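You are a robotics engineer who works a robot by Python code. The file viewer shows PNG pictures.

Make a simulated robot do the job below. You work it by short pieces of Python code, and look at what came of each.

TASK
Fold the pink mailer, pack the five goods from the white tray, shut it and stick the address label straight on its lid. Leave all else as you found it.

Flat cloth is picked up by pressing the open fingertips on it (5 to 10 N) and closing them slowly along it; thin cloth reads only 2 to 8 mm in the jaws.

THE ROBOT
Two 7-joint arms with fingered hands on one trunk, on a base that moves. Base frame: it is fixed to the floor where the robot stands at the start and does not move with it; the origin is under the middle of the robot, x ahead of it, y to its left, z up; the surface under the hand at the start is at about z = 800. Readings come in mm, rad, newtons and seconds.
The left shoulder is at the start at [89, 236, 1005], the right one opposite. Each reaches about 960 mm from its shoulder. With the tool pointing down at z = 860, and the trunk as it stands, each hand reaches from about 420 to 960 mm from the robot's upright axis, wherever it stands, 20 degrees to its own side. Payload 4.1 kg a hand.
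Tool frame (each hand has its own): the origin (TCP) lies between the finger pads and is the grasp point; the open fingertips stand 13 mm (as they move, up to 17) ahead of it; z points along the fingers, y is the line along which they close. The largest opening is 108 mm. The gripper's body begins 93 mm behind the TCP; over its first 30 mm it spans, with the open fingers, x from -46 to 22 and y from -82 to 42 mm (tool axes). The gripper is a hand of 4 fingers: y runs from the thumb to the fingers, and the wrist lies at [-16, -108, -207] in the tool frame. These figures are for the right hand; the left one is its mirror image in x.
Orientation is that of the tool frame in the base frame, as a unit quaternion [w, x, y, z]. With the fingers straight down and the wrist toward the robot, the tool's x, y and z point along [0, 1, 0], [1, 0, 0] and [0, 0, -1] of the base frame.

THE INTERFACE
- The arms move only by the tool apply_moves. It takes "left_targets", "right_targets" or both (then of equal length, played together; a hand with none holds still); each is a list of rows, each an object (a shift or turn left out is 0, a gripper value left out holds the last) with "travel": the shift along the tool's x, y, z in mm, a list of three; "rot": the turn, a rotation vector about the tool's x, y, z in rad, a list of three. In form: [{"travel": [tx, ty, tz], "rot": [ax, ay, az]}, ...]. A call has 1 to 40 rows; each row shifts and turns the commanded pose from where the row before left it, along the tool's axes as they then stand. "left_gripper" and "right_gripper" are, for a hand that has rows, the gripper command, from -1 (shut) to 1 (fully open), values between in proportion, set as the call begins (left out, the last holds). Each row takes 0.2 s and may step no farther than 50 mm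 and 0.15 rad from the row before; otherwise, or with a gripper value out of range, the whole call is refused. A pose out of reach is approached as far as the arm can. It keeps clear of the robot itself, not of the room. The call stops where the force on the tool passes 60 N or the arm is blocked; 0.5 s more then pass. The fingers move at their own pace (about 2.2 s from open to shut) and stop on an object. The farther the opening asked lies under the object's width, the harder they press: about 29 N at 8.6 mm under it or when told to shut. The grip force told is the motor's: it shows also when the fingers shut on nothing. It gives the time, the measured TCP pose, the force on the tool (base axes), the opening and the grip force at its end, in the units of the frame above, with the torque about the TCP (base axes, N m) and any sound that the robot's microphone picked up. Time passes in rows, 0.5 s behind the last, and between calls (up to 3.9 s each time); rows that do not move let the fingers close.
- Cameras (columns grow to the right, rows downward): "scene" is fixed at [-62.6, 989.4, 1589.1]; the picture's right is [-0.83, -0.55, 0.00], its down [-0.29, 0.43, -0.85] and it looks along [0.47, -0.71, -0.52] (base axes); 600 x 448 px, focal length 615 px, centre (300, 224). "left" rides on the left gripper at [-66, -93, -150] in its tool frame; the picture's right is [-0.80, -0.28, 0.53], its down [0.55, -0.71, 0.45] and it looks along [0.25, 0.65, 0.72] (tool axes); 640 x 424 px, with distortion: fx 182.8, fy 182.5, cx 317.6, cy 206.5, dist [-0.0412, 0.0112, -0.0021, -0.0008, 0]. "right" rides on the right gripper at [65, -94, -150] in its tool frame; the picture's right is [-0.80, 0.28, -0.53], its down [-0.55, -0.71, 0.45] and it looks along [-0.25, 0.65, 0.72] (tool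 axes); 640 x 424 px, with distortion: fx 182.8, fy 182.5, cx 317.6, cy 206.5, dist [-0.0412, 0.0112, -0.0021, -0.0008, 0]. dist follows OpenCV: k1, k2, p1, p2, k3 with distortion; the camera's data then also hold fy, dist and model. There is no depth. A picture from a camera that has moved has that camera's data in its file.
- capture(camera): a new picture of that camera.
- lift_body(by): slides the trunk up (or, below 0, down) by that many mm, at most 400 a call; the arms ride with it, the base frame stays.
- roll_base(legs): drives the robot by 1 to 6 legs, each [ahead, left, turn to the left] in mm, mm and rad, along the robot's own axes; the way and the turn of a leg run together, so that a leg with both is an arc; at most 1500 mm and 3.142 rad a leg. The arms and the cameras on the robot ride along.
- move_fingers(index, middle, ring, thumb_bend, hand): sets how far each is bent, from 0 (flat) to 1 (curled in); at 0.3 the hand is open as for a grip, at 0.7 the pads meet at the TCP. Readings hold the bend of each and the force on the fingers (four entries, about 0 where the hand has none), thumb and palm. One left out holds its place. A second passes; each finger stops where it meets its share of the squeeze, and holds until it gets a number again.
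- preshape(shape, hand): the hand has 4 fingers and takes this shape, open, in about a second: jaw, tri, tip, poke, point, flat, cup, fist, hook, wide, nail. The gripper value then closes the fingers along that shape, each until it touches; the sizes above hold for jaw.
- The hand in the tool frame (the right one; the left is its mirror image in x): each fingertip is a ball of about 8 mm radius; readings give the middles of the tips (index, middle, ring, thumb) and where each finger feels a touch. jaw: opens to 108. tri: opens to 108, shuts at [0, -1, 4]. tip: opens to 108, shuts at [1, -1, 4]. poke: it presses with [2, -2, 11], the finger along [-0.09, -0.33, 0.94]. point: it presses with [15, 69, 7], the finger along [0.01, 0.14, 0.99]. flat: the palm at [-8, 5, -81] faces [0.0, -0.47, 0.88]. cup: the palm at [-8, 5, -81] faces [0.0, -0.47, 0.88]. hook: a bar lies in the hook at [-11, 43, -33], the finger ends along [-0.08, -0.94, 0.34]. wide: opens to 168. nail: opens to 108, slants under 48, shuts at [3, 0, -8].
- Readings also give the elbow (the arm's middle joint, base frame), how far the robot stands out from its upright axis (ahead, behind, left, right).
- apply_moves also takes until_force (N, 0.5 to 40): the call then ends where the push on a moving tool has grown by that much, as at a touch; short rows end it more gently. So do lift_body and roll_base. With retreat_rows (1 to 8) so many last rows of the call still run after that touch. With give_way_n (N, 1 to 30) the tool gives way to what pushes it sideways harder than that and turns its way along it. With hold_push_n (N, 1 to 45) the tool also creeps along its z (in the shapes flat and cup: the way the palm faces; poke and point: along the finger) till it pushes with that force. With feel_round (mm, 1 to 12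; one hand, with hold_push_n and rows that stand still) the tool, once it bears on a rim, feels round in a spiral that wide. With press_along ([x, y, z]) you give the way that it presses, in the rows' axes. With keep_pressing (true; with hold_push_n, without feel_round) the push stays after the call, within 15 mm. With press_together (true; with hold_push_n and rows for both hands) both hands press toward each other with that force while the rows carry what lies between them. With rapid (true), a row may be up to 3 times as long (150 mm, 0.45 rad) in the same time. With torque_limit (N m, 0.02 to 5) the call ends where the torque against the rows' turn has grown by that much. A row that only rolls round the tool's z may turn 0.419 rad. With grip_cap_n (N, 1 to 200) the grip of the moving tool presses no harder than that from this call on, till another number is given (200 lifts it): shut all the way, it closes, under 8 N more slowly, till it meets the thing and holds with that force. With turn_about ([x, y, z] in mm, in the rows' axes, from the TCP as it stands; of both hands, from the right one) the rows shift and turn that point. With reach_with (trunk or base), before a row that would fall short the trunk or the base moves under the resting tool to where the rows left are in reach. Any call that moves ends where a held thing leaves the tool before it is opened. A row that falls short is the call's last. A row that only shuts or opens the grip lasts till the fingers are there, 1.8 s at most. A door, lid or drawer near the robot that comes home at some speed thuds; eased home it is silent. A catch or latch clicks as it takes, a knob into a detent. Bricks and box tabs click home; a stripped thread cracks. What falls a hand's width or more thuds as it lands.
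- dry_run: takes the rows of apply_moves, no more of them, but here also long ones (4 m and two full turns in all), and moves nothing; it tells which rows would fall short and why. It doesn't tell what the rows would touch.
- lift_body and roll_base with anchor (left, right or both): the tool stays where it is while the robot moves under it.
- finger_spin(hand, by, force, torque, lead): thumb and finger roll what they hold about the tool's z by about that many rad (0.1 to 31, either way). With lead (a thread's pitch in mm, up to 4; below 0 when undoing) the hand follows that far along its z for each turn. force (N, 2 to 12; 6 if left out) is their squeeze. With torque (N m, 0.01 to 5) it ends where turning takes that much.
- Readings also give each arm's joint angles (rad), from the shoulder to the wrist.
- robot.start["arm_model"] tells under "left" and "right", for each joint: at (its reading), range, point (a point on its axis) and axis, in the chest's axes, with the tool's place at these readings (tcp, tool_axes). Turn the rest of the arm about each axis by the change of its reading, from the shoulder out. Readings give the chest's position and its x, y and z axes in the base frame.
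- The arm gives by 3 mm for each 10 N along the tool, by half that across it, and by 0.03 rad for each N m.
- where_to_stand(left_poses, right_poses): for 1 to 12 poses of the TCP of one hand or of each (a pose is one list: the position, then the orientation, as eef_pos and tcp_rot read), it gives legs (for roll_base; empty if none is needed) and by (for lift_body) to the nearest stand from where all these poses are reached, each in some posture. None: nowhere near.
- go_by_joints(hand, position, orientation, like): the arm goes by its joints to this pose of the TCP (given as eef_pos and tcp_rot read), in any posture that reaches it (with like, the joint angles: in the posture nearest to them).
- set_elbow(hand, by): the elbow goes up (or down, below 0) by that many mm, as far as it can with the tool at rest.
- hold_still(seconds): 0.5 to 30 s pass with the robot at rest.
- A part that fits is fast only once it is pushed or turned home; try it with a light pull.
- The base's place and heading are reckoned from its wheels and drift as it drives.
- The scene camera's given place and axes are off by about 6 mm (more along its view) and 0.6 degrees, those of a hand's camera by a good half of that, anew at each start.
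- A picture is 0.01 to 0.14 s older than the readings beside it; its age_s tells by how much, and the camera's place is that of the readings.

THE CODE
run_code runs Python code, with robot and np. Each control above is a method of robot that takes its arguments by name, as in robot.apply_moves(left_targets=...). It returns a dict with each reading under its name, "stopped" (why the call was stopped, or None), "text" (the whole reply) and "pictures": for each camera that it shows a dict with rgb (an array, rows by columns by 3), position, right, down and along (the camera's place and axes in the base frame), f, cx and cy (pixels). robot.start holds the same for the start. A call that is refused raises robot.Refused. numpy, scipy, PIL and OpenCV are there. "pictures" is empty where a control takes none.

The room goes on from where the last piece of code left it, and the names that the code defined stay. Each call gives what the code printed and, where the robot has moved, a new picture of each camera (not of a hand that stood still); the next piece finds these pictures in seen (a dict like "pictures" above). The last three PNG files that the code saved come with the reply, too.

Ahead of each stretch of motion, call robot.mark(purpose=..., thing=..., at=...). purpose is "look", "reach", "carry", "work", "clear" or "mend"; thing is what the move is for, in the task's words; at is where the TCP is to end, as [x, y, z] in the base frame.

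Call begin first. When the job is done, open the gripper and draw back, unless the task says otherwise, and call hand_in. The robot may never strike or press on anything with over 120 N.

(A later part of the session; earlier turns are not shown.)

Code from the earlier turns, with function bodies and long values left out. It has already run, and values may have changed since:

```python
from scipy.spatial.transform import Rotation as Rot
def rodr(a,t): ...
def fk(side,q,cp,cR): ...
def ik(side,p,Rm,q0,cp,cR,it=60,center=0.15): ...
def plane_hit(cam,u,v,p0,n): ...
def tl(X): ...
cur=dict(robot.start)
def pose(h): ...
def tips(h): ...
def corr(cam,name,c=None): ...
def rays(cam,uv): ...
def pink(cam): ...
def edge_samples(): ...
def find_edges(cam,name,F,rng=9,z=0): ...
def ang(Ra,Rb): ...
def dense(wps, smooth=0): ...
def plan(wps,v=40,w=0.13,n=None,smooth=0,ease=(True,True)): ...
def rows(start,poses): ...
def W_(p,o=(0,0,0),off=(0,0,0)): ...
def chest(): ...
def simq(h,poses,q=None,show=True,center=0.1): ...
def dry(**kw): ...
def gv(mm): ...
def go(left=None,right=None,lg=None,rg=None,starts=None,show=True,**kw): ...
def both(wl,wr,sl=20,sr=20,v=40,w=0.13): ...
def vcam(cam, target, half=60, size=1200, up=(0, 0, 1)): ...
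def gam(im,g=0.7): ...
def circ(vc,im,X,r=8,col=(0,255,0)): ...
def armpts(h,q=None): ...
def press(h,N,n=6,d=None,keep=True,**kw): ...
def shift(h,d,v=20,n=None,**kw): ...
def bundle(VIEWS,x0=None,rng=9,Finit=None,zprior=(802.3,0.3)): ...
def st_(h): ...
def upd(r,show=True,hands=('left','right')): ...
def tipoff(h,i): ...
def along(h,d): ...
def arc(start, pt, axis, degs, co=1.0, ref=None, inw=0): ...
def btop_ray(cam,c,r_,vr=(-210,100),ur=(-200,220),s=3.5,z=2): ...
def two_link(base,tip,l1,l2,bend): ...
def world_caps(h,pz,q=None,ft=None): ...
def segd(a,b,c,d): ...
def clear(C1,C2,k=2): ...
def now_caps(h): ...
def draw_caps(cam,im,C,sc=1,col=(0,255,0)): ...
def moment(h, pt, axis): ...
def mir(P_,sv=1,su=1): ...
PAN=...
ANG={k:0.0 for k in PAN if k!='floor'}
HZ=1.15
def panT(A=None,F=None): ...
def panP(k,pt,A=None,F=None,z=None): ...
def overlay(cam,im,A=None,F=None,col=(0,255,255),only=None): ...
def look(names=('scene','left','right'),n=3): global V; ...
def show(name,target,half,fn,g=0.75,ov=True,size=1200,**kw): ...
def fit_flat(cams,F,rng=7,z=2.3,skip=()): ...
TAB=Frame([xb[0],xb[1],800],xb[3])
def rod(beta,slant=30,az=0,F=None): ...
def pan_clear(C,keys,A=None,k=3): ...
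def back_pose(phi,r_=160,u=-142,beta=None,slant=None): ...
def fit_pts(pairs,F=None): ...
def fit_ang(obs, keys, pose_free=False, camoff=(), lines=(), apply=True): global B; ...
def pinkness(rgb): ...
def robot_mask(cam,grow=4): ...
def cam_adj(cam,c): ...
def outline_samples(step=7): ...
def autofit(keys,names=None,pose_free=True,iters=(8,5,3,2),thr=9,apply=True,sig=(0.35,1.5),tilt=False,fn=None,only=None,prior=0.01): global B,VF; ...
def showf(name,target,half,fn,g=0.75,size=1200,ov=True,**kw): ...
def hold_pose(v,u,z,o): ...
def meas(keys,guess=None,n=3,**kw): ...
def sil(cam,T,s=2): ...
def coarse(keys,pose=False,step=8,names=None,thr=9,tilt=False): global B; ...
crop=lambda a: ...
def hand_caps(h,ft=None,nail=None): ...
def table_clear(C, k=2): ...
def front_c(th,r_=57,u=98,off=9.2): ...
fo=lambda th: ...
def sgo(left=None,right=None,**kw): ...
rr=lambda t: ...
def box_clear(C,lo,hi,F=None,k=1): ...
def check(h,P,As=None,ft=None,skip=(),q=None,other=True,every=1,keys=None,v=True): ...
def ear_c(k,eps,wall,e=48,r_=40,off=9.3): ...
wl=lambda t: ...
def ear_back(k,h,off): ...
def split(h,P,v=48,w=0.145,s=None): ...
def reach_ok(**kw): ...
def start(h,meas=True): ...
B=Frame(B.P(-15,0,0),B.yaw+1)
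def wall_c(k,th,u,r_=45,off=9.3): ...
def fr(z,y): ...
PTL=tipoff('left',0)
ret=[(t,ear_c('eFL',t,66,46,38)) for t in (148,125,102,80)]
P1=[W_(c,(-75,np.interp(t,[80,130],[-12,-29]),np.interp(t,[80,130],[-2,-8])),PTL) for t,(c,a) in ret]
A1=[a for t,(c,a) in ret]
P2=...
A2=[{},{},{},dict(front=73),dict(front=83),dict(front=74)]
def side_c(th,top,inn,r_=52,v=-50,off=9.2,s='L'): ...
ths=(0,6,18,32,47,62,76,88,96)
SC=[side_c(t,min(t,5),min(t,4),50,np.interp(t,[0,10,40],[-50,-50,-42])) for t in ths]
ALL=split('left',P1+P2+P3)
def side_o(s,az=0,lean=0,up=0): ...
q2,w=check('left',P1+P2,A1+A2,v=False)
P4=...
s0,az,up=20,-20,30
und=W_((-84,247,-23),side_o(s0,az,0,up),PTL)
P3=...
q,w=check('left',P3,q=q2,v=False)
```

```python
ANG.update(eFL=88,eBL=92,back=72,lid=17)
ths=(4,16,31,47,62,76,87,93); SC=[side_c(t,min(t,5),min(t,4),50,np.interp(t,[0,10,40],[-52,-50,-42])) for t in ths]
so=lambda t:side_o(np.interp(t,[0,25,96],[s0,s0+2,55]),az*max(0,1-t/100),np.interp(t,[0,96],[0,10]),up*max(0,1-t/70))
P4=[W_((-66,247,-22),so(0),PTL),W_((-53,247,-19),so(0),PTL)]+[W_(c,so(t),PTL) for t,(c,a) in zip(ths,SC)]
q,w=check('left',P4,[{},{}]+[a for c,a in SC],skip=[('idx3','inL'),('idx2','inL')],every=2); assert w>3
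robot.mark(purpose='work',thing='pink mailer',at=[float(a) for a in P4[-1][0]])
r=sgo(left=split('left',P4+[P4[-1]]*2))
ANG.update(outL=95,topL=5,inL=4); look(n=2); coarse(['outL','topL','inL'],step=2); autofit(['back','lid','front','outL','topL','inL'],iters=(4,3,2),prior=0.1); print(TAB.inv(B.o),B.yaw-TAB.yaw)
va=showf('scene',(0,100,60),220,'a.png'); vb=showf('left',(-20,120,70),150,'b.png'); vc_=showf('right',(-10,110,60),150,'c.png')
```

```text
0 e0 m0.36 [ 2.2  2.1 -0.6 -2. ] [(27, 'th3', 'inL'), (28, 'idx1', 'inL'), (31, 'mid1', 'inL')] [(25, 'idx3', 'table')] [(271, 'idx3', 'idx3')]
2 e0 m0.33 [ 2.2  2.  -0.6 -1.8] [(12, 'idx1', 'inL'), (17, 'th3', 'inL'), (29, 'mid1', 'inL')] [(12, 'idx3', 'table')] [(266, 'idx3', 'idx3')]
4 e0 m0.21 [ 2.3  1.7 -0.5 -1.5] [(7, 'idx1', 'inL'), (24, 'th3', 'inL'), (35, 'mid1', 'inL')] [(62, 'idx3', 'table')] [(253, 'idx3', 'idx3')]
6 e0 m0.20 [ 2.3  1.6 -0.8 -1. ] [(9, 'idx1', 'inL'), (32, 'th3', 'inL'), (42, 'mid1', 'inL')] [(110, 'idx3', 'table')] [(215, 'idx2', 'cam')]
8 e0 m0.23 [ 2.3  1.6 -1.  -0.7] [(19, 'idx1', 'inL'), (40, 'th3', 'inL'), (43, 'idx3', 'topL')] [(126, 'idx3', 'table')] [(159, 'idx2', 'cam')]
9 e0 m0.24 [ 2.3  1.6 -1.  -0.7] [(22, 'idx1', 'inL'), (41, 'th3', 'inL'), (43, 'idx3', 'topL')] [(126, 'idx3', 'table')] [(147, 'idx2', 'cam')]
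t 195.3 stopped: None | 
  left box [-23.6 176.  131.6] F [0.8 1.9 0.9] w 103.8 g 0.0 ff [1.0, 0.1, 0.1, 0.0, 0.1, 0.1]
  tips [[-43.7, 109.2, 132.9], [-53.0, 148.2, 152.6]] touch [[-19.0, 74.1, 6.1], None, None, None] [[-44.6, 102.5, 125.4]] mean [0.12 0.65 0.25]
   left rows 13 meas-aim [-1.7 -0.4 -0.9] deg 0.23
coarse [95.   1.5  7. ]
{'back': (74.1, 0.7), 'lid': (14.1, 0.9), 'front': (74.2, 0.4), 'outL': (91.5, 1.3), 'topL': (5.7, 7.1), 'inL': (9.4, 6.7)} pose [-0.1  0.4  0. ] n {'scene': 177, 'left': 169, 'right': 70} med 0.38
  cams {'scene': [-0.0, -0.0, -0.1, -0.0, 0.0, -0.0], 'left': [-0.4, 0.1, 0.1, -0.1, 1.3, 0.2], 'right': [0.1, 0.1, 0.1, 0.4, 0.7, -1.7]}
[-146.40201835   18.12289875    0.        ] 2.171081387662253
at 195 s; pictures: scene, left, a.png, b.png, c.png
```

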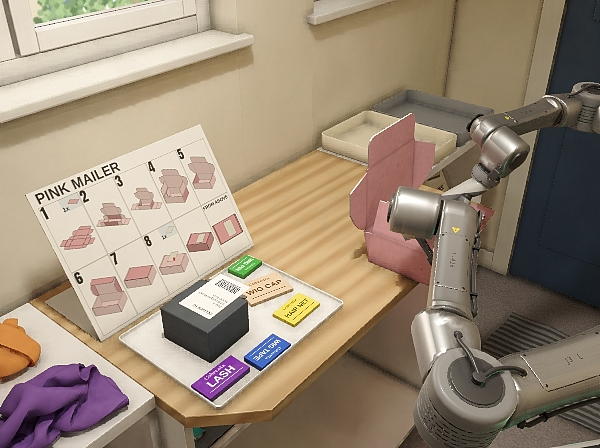

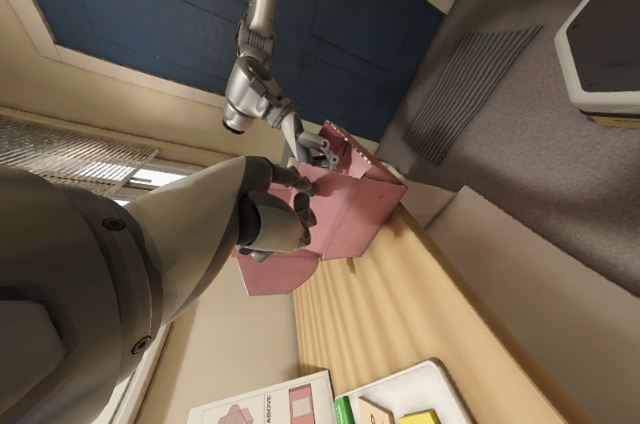

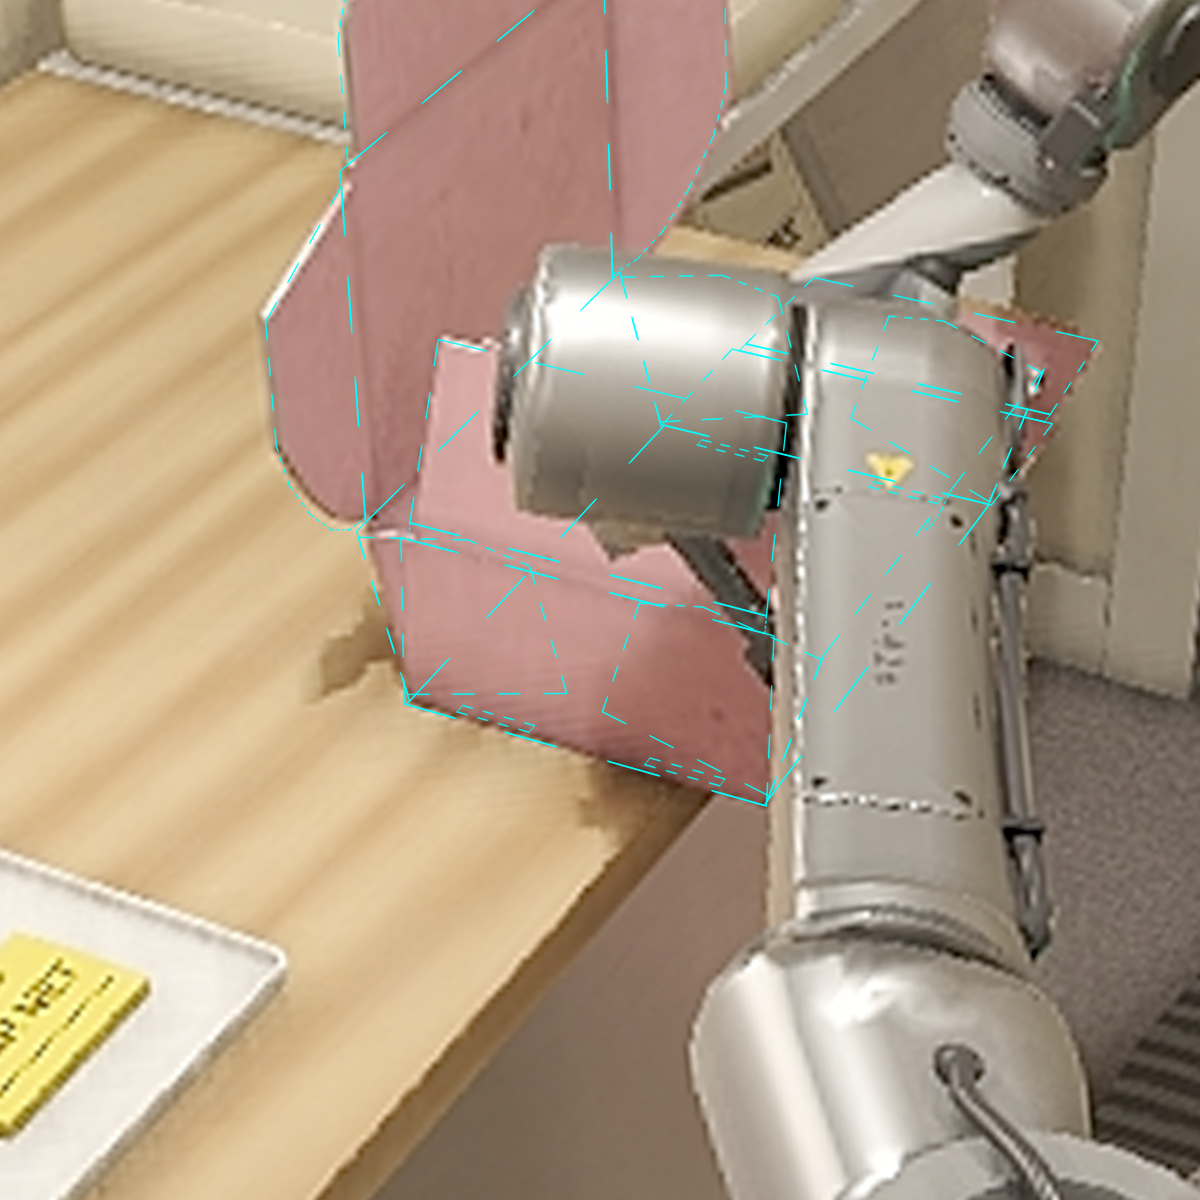

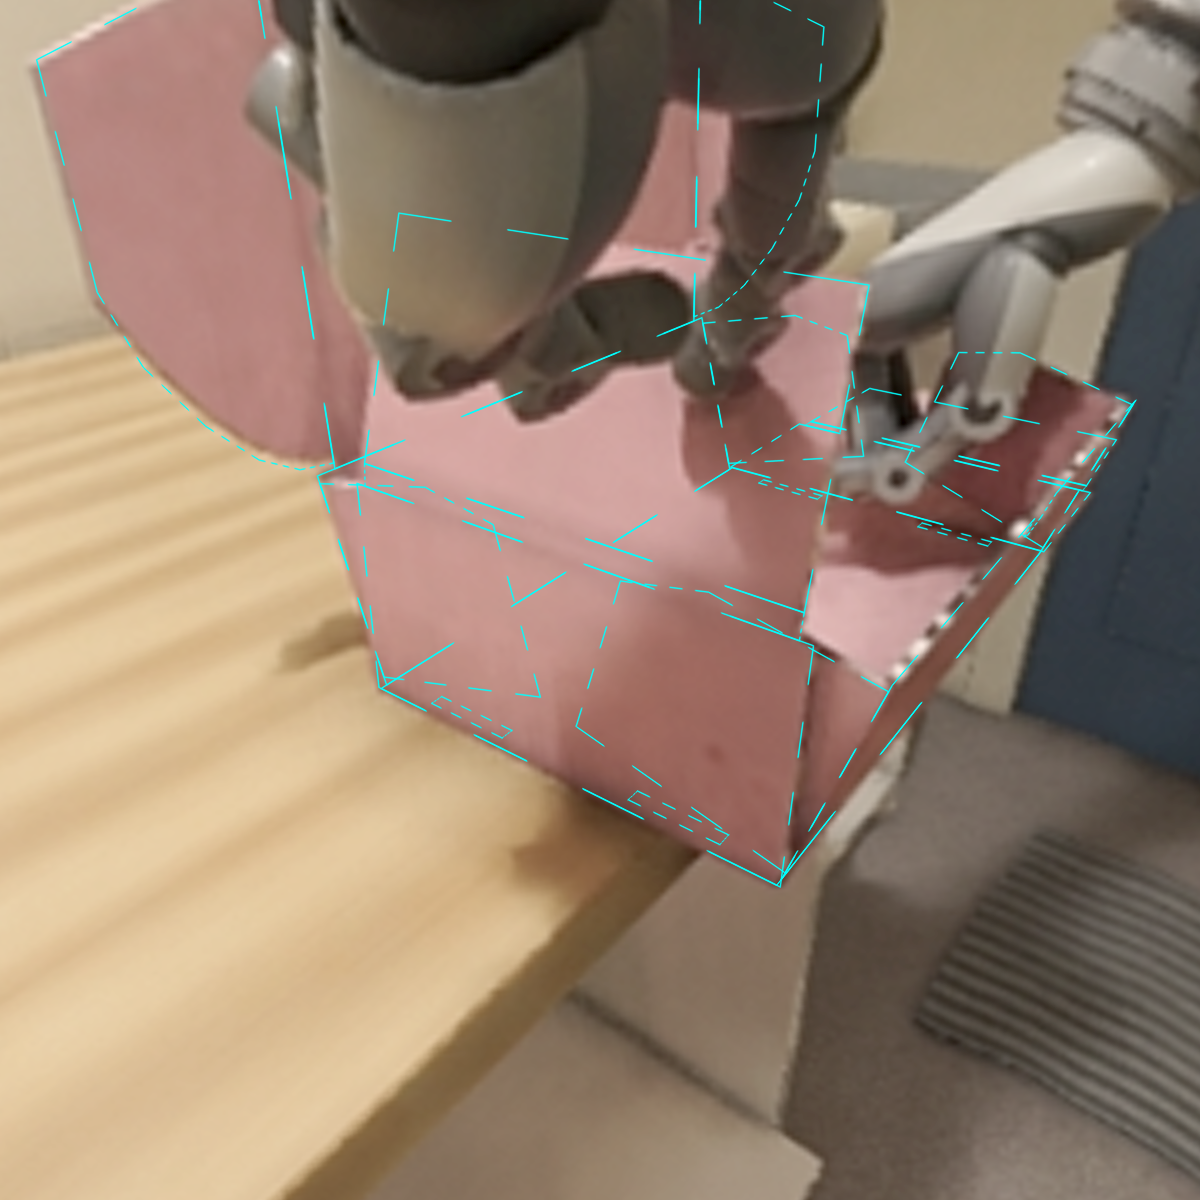

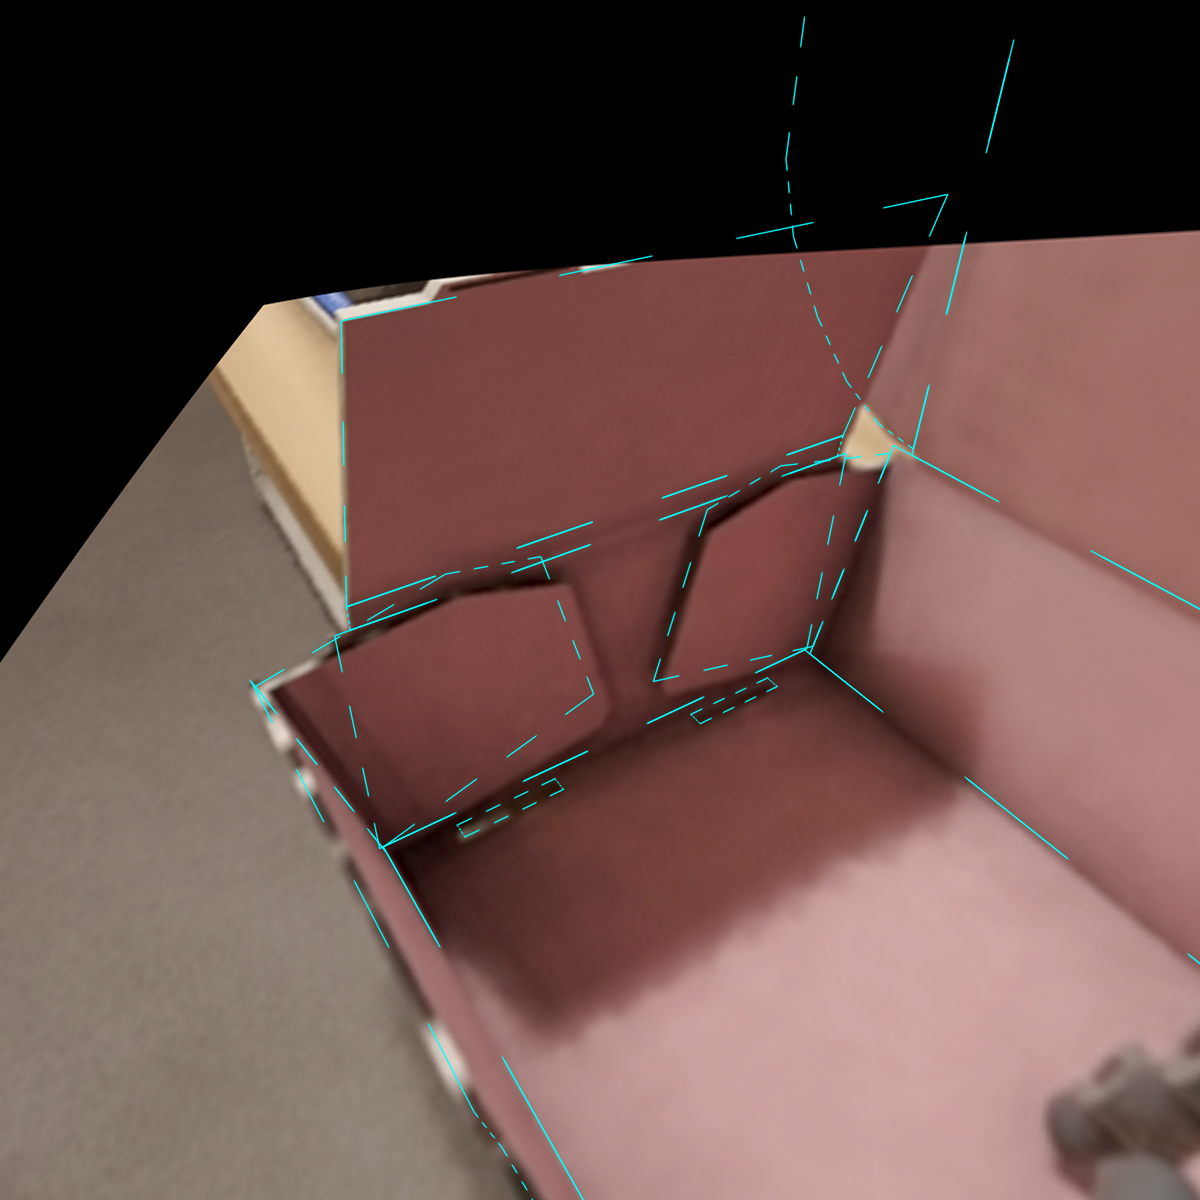

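```python
al=(24,36,48,59,67,70); SC=[side_c(94,a/2,a/2,54,-40) for a in al]
P=[W_(c,side_o(np.interp(a_,[15,70],[56,78]),0,np.interp(a_,[15,70],[10,2])),PTL) for a_,(c,a) in zip(al,SC)]
q,w=check('left',P,[a for c,a in SC],skip=[('idx3','inL')],every=2); print(np.round([c for c,a in SC])); assert w>2
robot.mark(purpose='work',thing='pink mailer',at=[float(a) for a in P[-1][0]])
r=sgo(left=split('left',P+[P[-1]]*2))
ANG.update(outL=94,topL=35,inL=35); look(n=2); coarse(['outL','topL','inL'],step=2); autofit(['back','lid','front','outL','topL','inL'],iters=(4,3,2),prior=0.05); print(TAB.inv(B.o),B.yaw-TAB.yaw)
vb=showf('left',(-40,100,70),120,'b.png'); vc_=showf('right',(-30,100,60),120,'c.png')
```

```text
0 e0 m0.25 [ 2.3  1.7 -0.8 -0.6] [(8, 'idx2', 'inL'), (30, 'idx1', 'inL'), (43, 'th3', 'inL')] [(127, 'idx3', 'table')] [(132, 'idx2', 'cam')]
2 e0 m0.33 [ 2.2  1.7 -1.  -0.5] [(14, 'idx2', 'inL'), (39, 'idx1', 'inL'), (42, 'th3', 'inL')] [(115, 'idx3', 'table')] [(115, 'idx3', 'palm')]
4 e0 m0.41 [ 2.1  1.8 -1.1 -0.4] [(18, 'idx2', 'inL'), (37, 'th3', 'inL'), (43, 'idx1', 'inL')] [(100, 'idx3', 'table')] [(101, 'idx3', 'palm')]
5 e0 m0.42 [ 2.1  1.8 -1.1 -0.4] [(19, 'idx2', 'inL'), (36, 'th3', 'inL'), (43, 'idx1', 'inL')] [(97, 'idx3', 'table')] [(99, 'idx2', 'palm')]
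[[-40.  92. 133.]
 [-40.  81. 128.]
 [-40.  71. 121.]
 [-40.  63. 113.]
 [-40.  59. 106.]
 [-40.  57. 104.]]
t 197.4 stopped: None | 
  left box [-25.5 123.9 105.2] F [-0.4  0.6  1. ] w 0.2 g 0.0 ff [1.8, 0.0, 0.1, 0.0, 0.0, 0.1]
  tips [[-40.9, 54.0, 105.1], [-42.3, 91.3, 132.3]] touch [[-19.7, 76.3, 4.1], None, None, None] [[-44.6, 47.5, 100.1]] mean [0.06 0.45 1.81]
   left rows 8 meas-aim [-0.5 -1.2  0.2] deg 0.39
coarse [98. 31. 35.]
{'back': (72.3, 0.9), 'lid': (16.1, 1.1), 'front': (74.9, 0.6), 'outL': (96.1, 0.9), 'topL': (44.2, 6.1), 'inL': (35.5, 19.9)} pose [-0.9  0.1  0.1] n {'scene': 155, 'left': 132, 'right': 68} med 0.4
  cams {'scene': [-0.0, -0.1, -0.0, -0.0, 0.0, -0.0], 'left': [-0.3, 0.1, 0.1, -0.3, 1.0, 0.2], 'right': [0.1, 0.0, 0.0, 0.4, 0.4, -1.7]}
[-147.3344335    18.17636885    0.        ] 2.2917040277503307
at 197 s; pictures: scene, left, b.png, c.png
```

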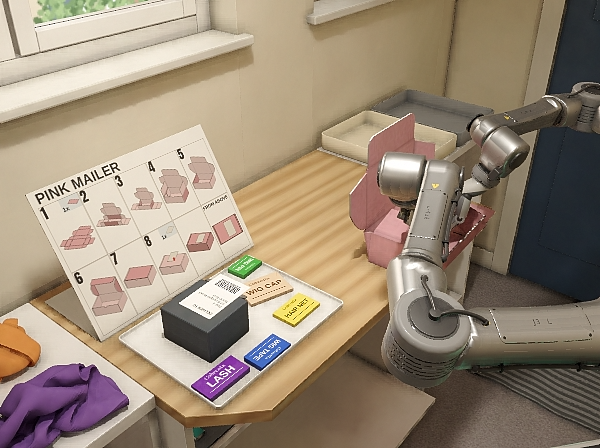

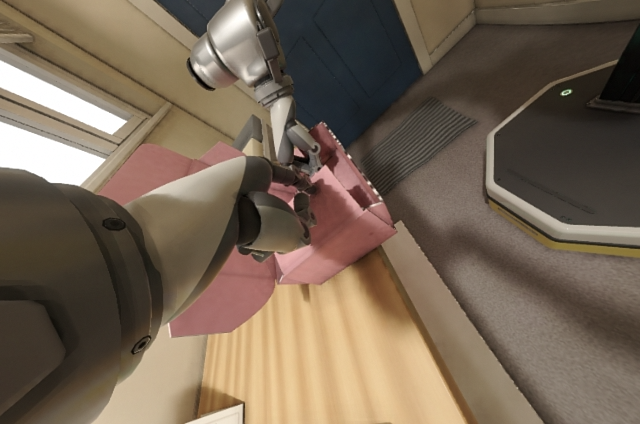

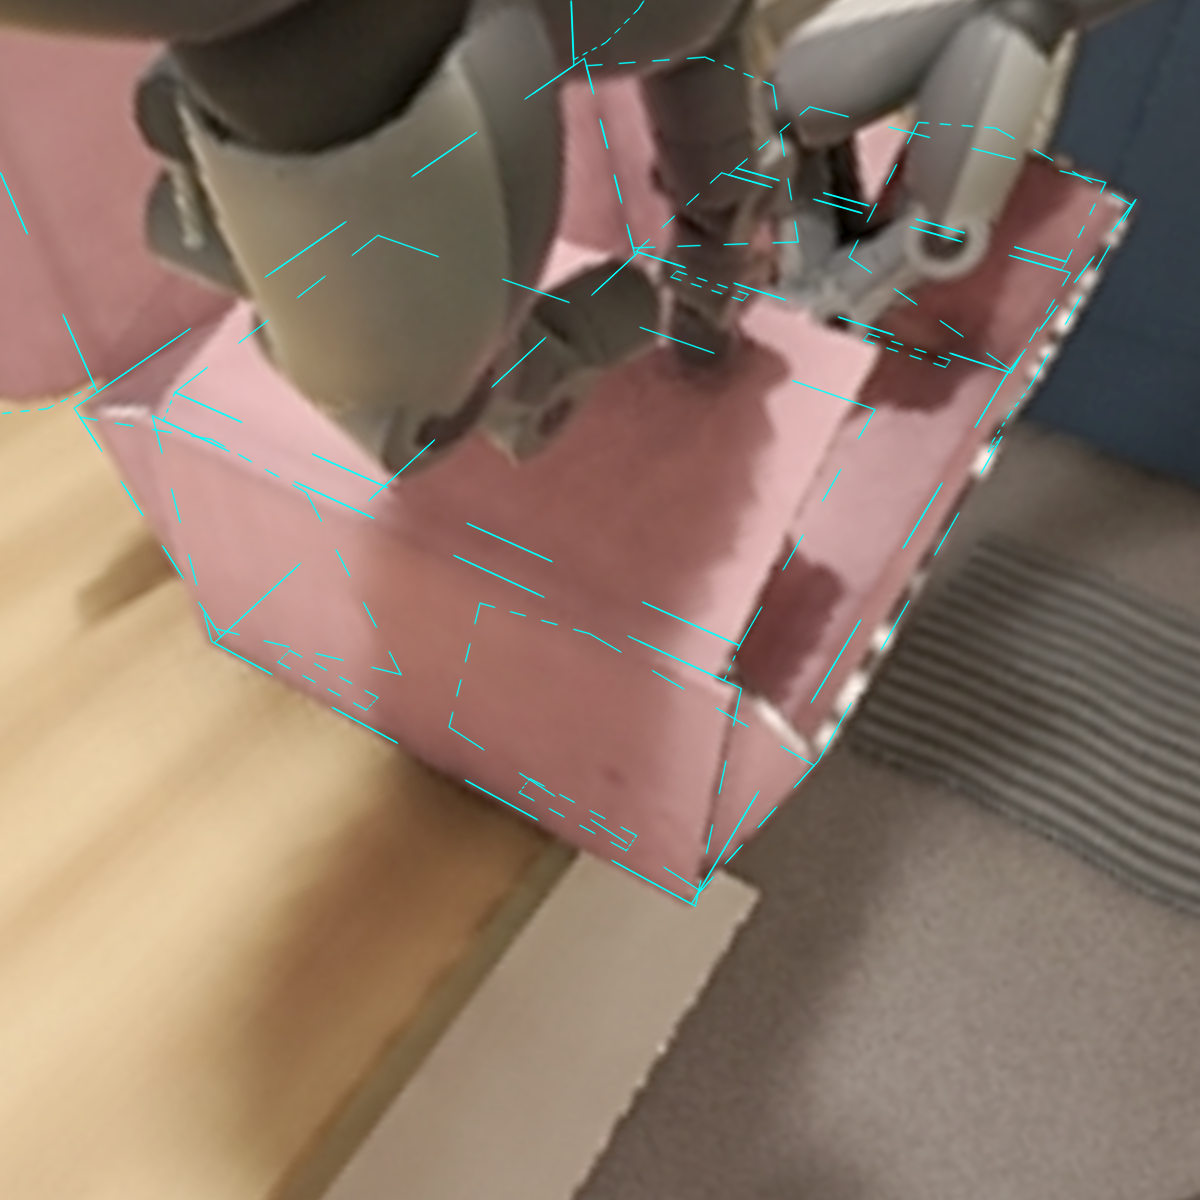

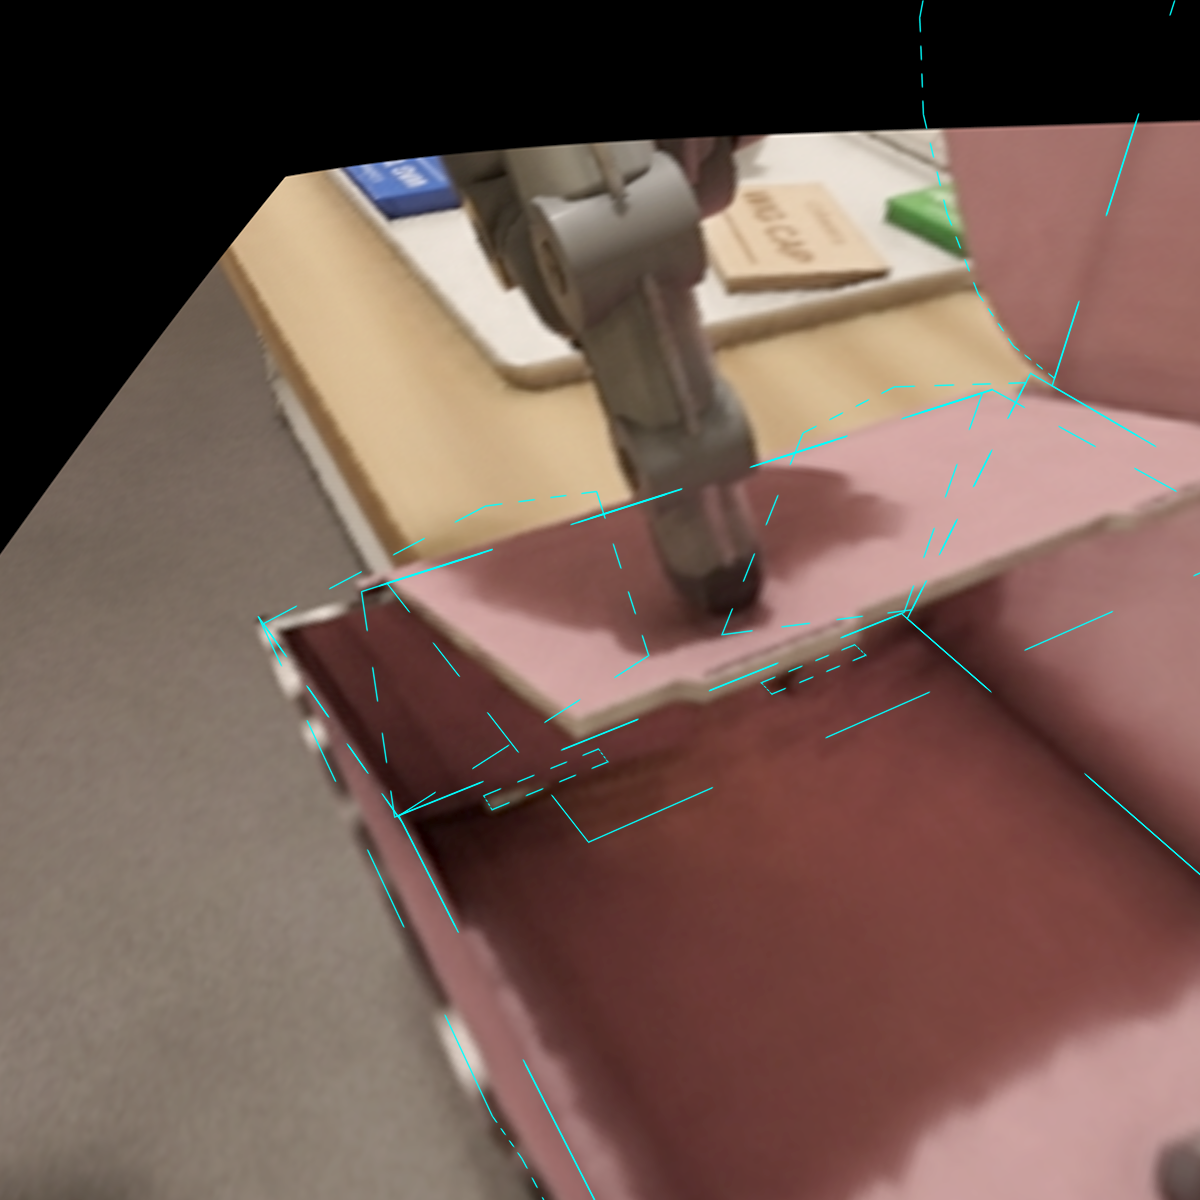

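```python
ANG['topL']=34;ANG['inL']=34
look()
for k in PAN: print(k,PAN[k])
showf('scene',B.P(0,60,40),330,'a.png')
showf('left',B.P(0,100,50),200,'b.png')
showf('right',B.P(0,60,40),220,'c.png')
```

```text
floor (None, None, None, [(-74, -116), (-74, 116), (74, 116), (74, -116)])
front ('floor', (-74, 0), (0, 1, 0), [(-74, -113.5), (-147, -113.5), (-147, -11), (-139, -8), (-136, 0), (-139, 8), (-147, 11), (-147, 113.5), (-74, 113.5)])
back ('floor', (74, 0), (0, -1, 0), [(74, -113.5), (147.5, -113.5), (147.5, 113.5), (74, 113.5)])
lid ('back', (147.5, 0), (0, -1, 0), [(147.5, -106.5), (292, -106.5), (292, 106.5), (147.5, 106.5)])
tuck ('lid', (292, 0), (0, -1, 0), [(292, -101), (340, -101), (353, -94), (358.5, -78), (358.5, 78), (353, 94), (340, 101), (292, 101)])
eFL ('front', (0, 113.5), (1, 0, 0), [(-77, 113.5), (-77, 182.5), (-131, 182.5), (-142.5, 160), (-145, 113.5)])
eBL ('back', (0, 113.5), (1, 0, 0), [(77, 113.5), (77, 182.5), (131, 182.5), (142.5, 160), (145, 113.5)])
dustL ('lid', (0, 106.5), (1, 0, 0), [(149.5, 106.5), (152, 120), (160, 134), (175, 149), (195, 163), (215, 170), (264, 170), (286, 106.5)])
outL ('floor', (0, 116), (1, 0, 0), [(-75, 116), (-75, 189.5), (75, 189.5), (75, 116)])
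topL ('outL', (0, 189.5), (1, 0, 0), [(-71.5, 189.5), (-71.5, 196.5), (71.5, 196.5), (71.5, 189.5)])
inL ('topL', (0, 196.5), (1, 0, 0), [(-71.5, 196.5), (-68.5, 267), (68.5, 267), (71.5, 196.5)])
eFR ('front', (0, -113.5), (-1, 0, 0), [(-77, -113.5), (-77, -182.5), (-131, -182.5), (-142.5, -160), (-145, -113.5)])
eBR ('back', (0, -113.5), (-1, 0, 0), [(77, -113.5), (77, -182.5), (131, -182.5), (142.5, -160), (145, -113.5)])
dustR ('lid', (0, -106.5), (-1, 0, 0), [(149.5, -106.5), (152, -120), (160, -134), (175, -149), (195, -163), (215, -170), (264, -170), (286, -106.5)])
outR ('floor', (0, -116), (-1, 0, 0), [(-75, -116), (-75, -189.5), (75, -189.5), (75, -116)])
topR ('outR', (0, -189.5), (-1, 0, 0), [(-71.5, -189.5), (-71.5, -196.5), (71.5, -196.5), (71.5, -189.5)])
inR ('topR', (0, -196.5), (-1, 0, 0), [(-71.5, -196.5), (-68.5, -267), (68.5, -267), (71.5, -196.5)])
at 197 s; pictures: a.png, b.png, c.png
```

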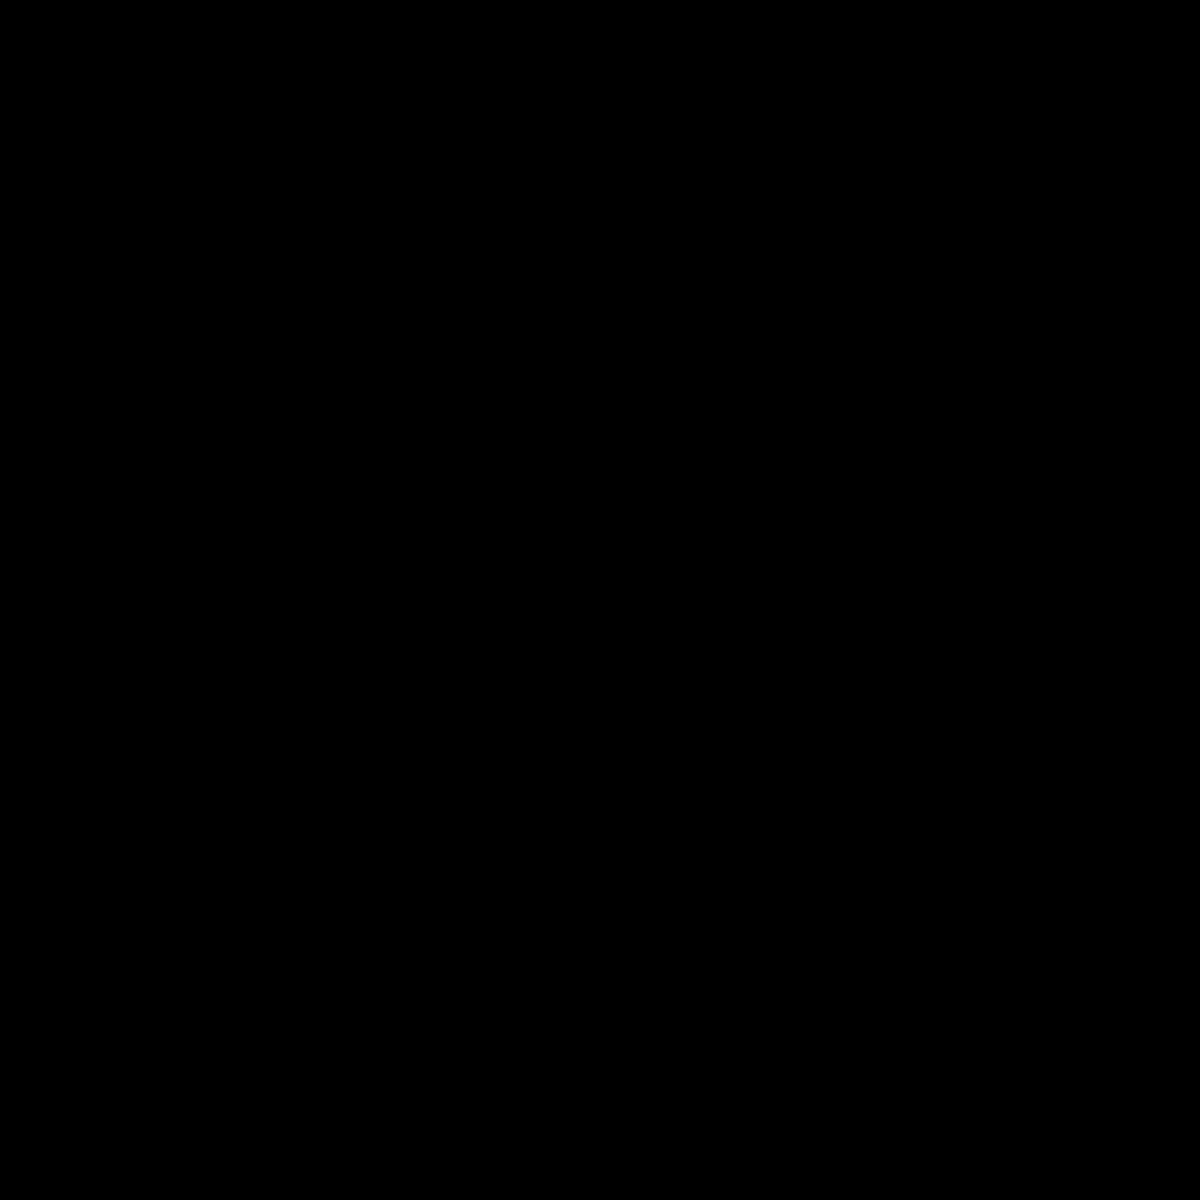

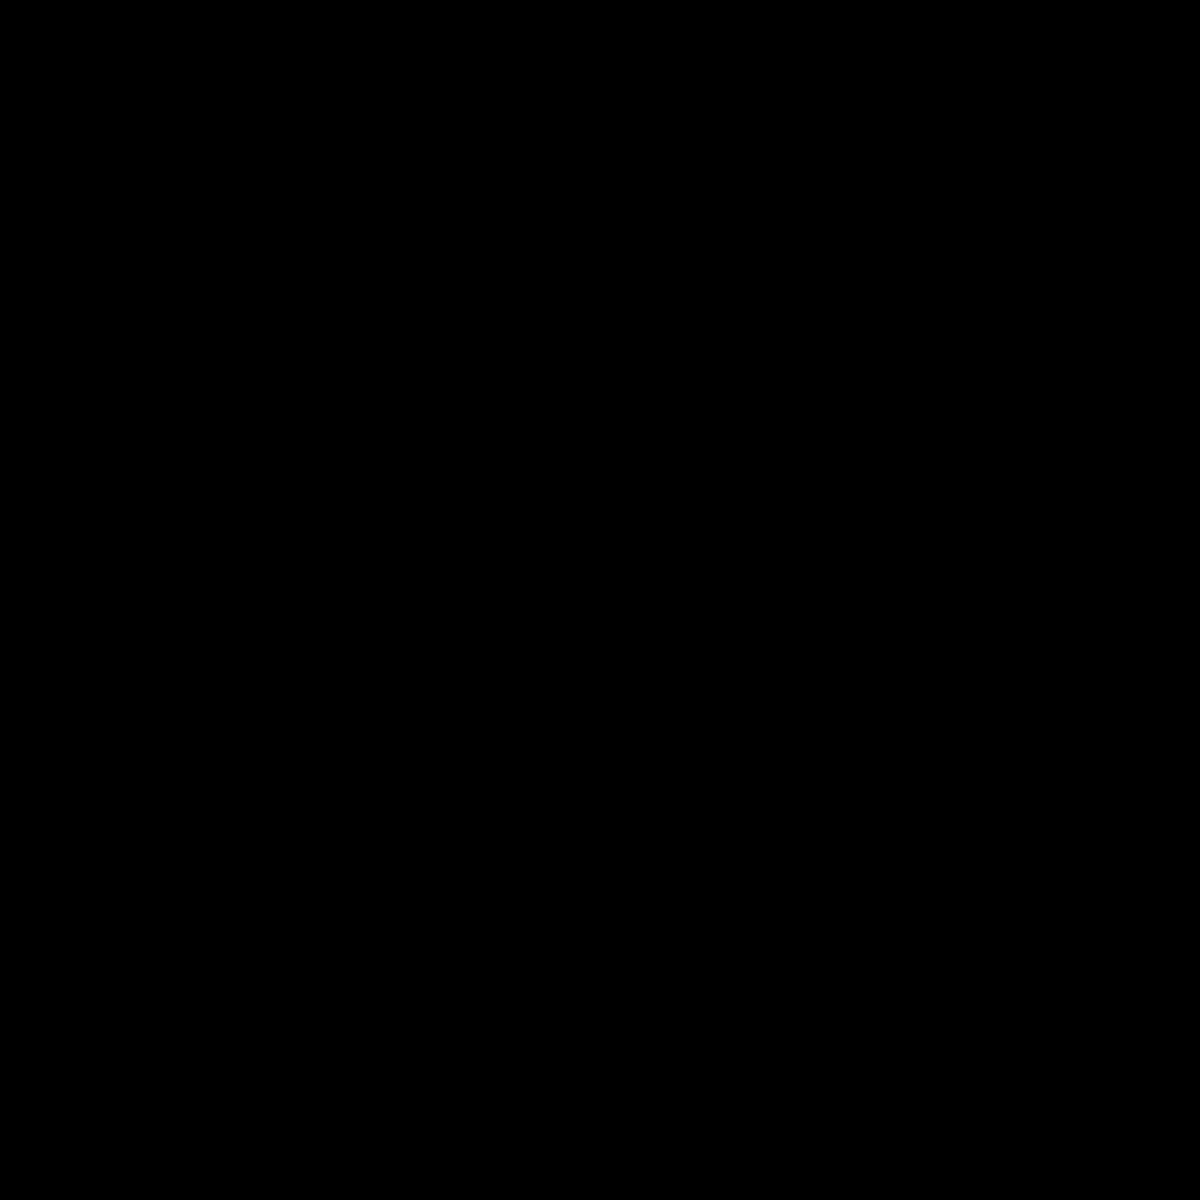

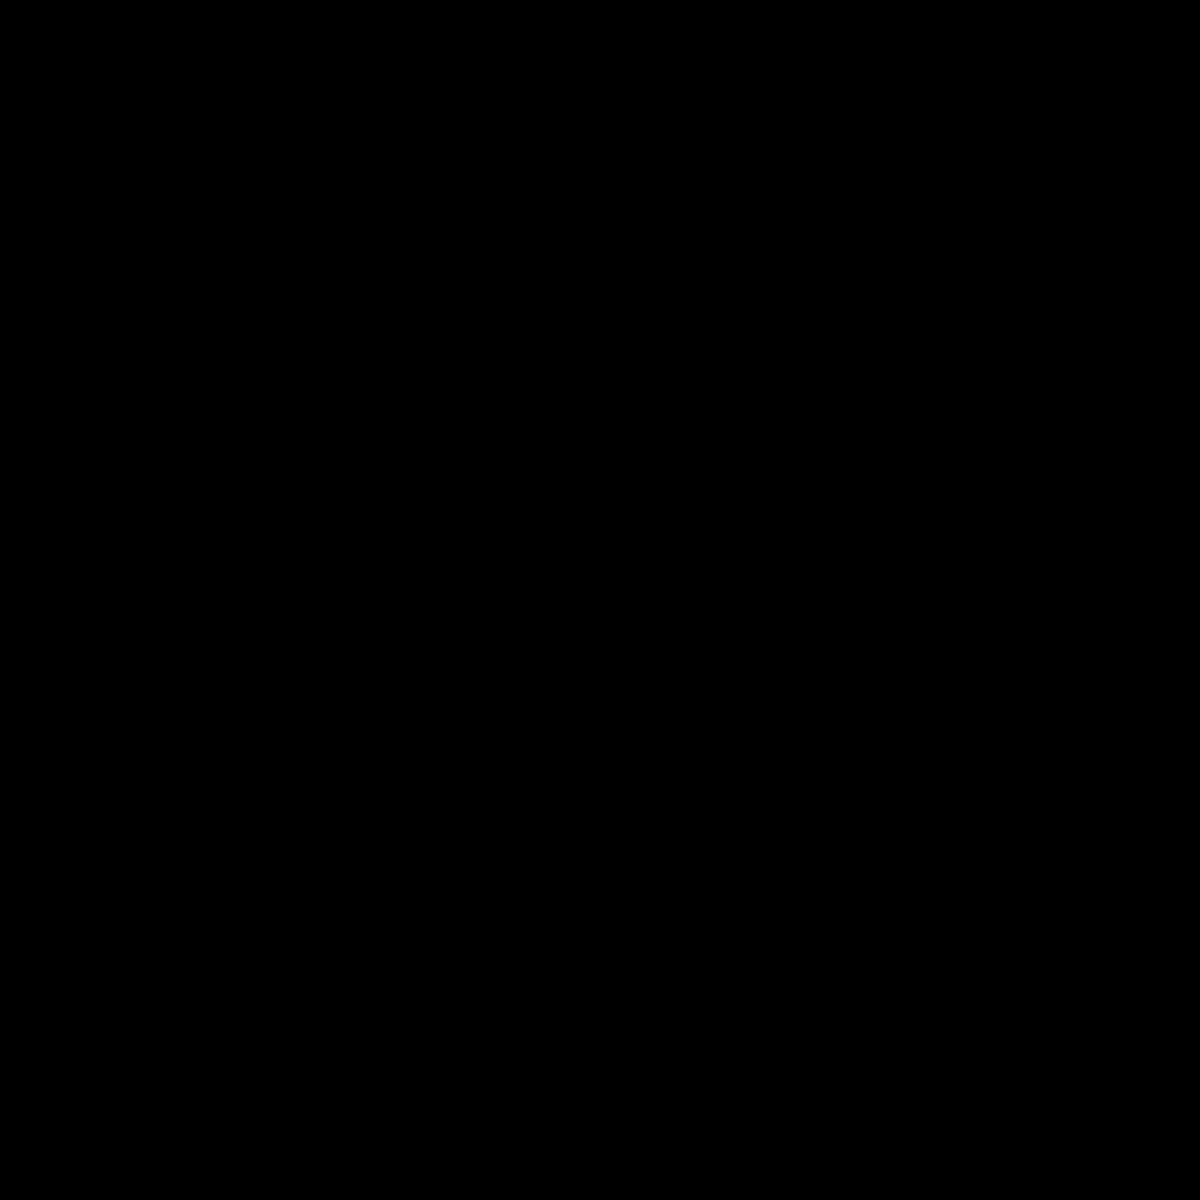

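```python
showf('scene',(0,60,40),330,'a.png')
showf('left',(0,100,50),200,'b.png')
showf('right',(0,60,40),220,'c.png')
```

```text
at 197 s; pictures: a.png, b.png, c.png
```

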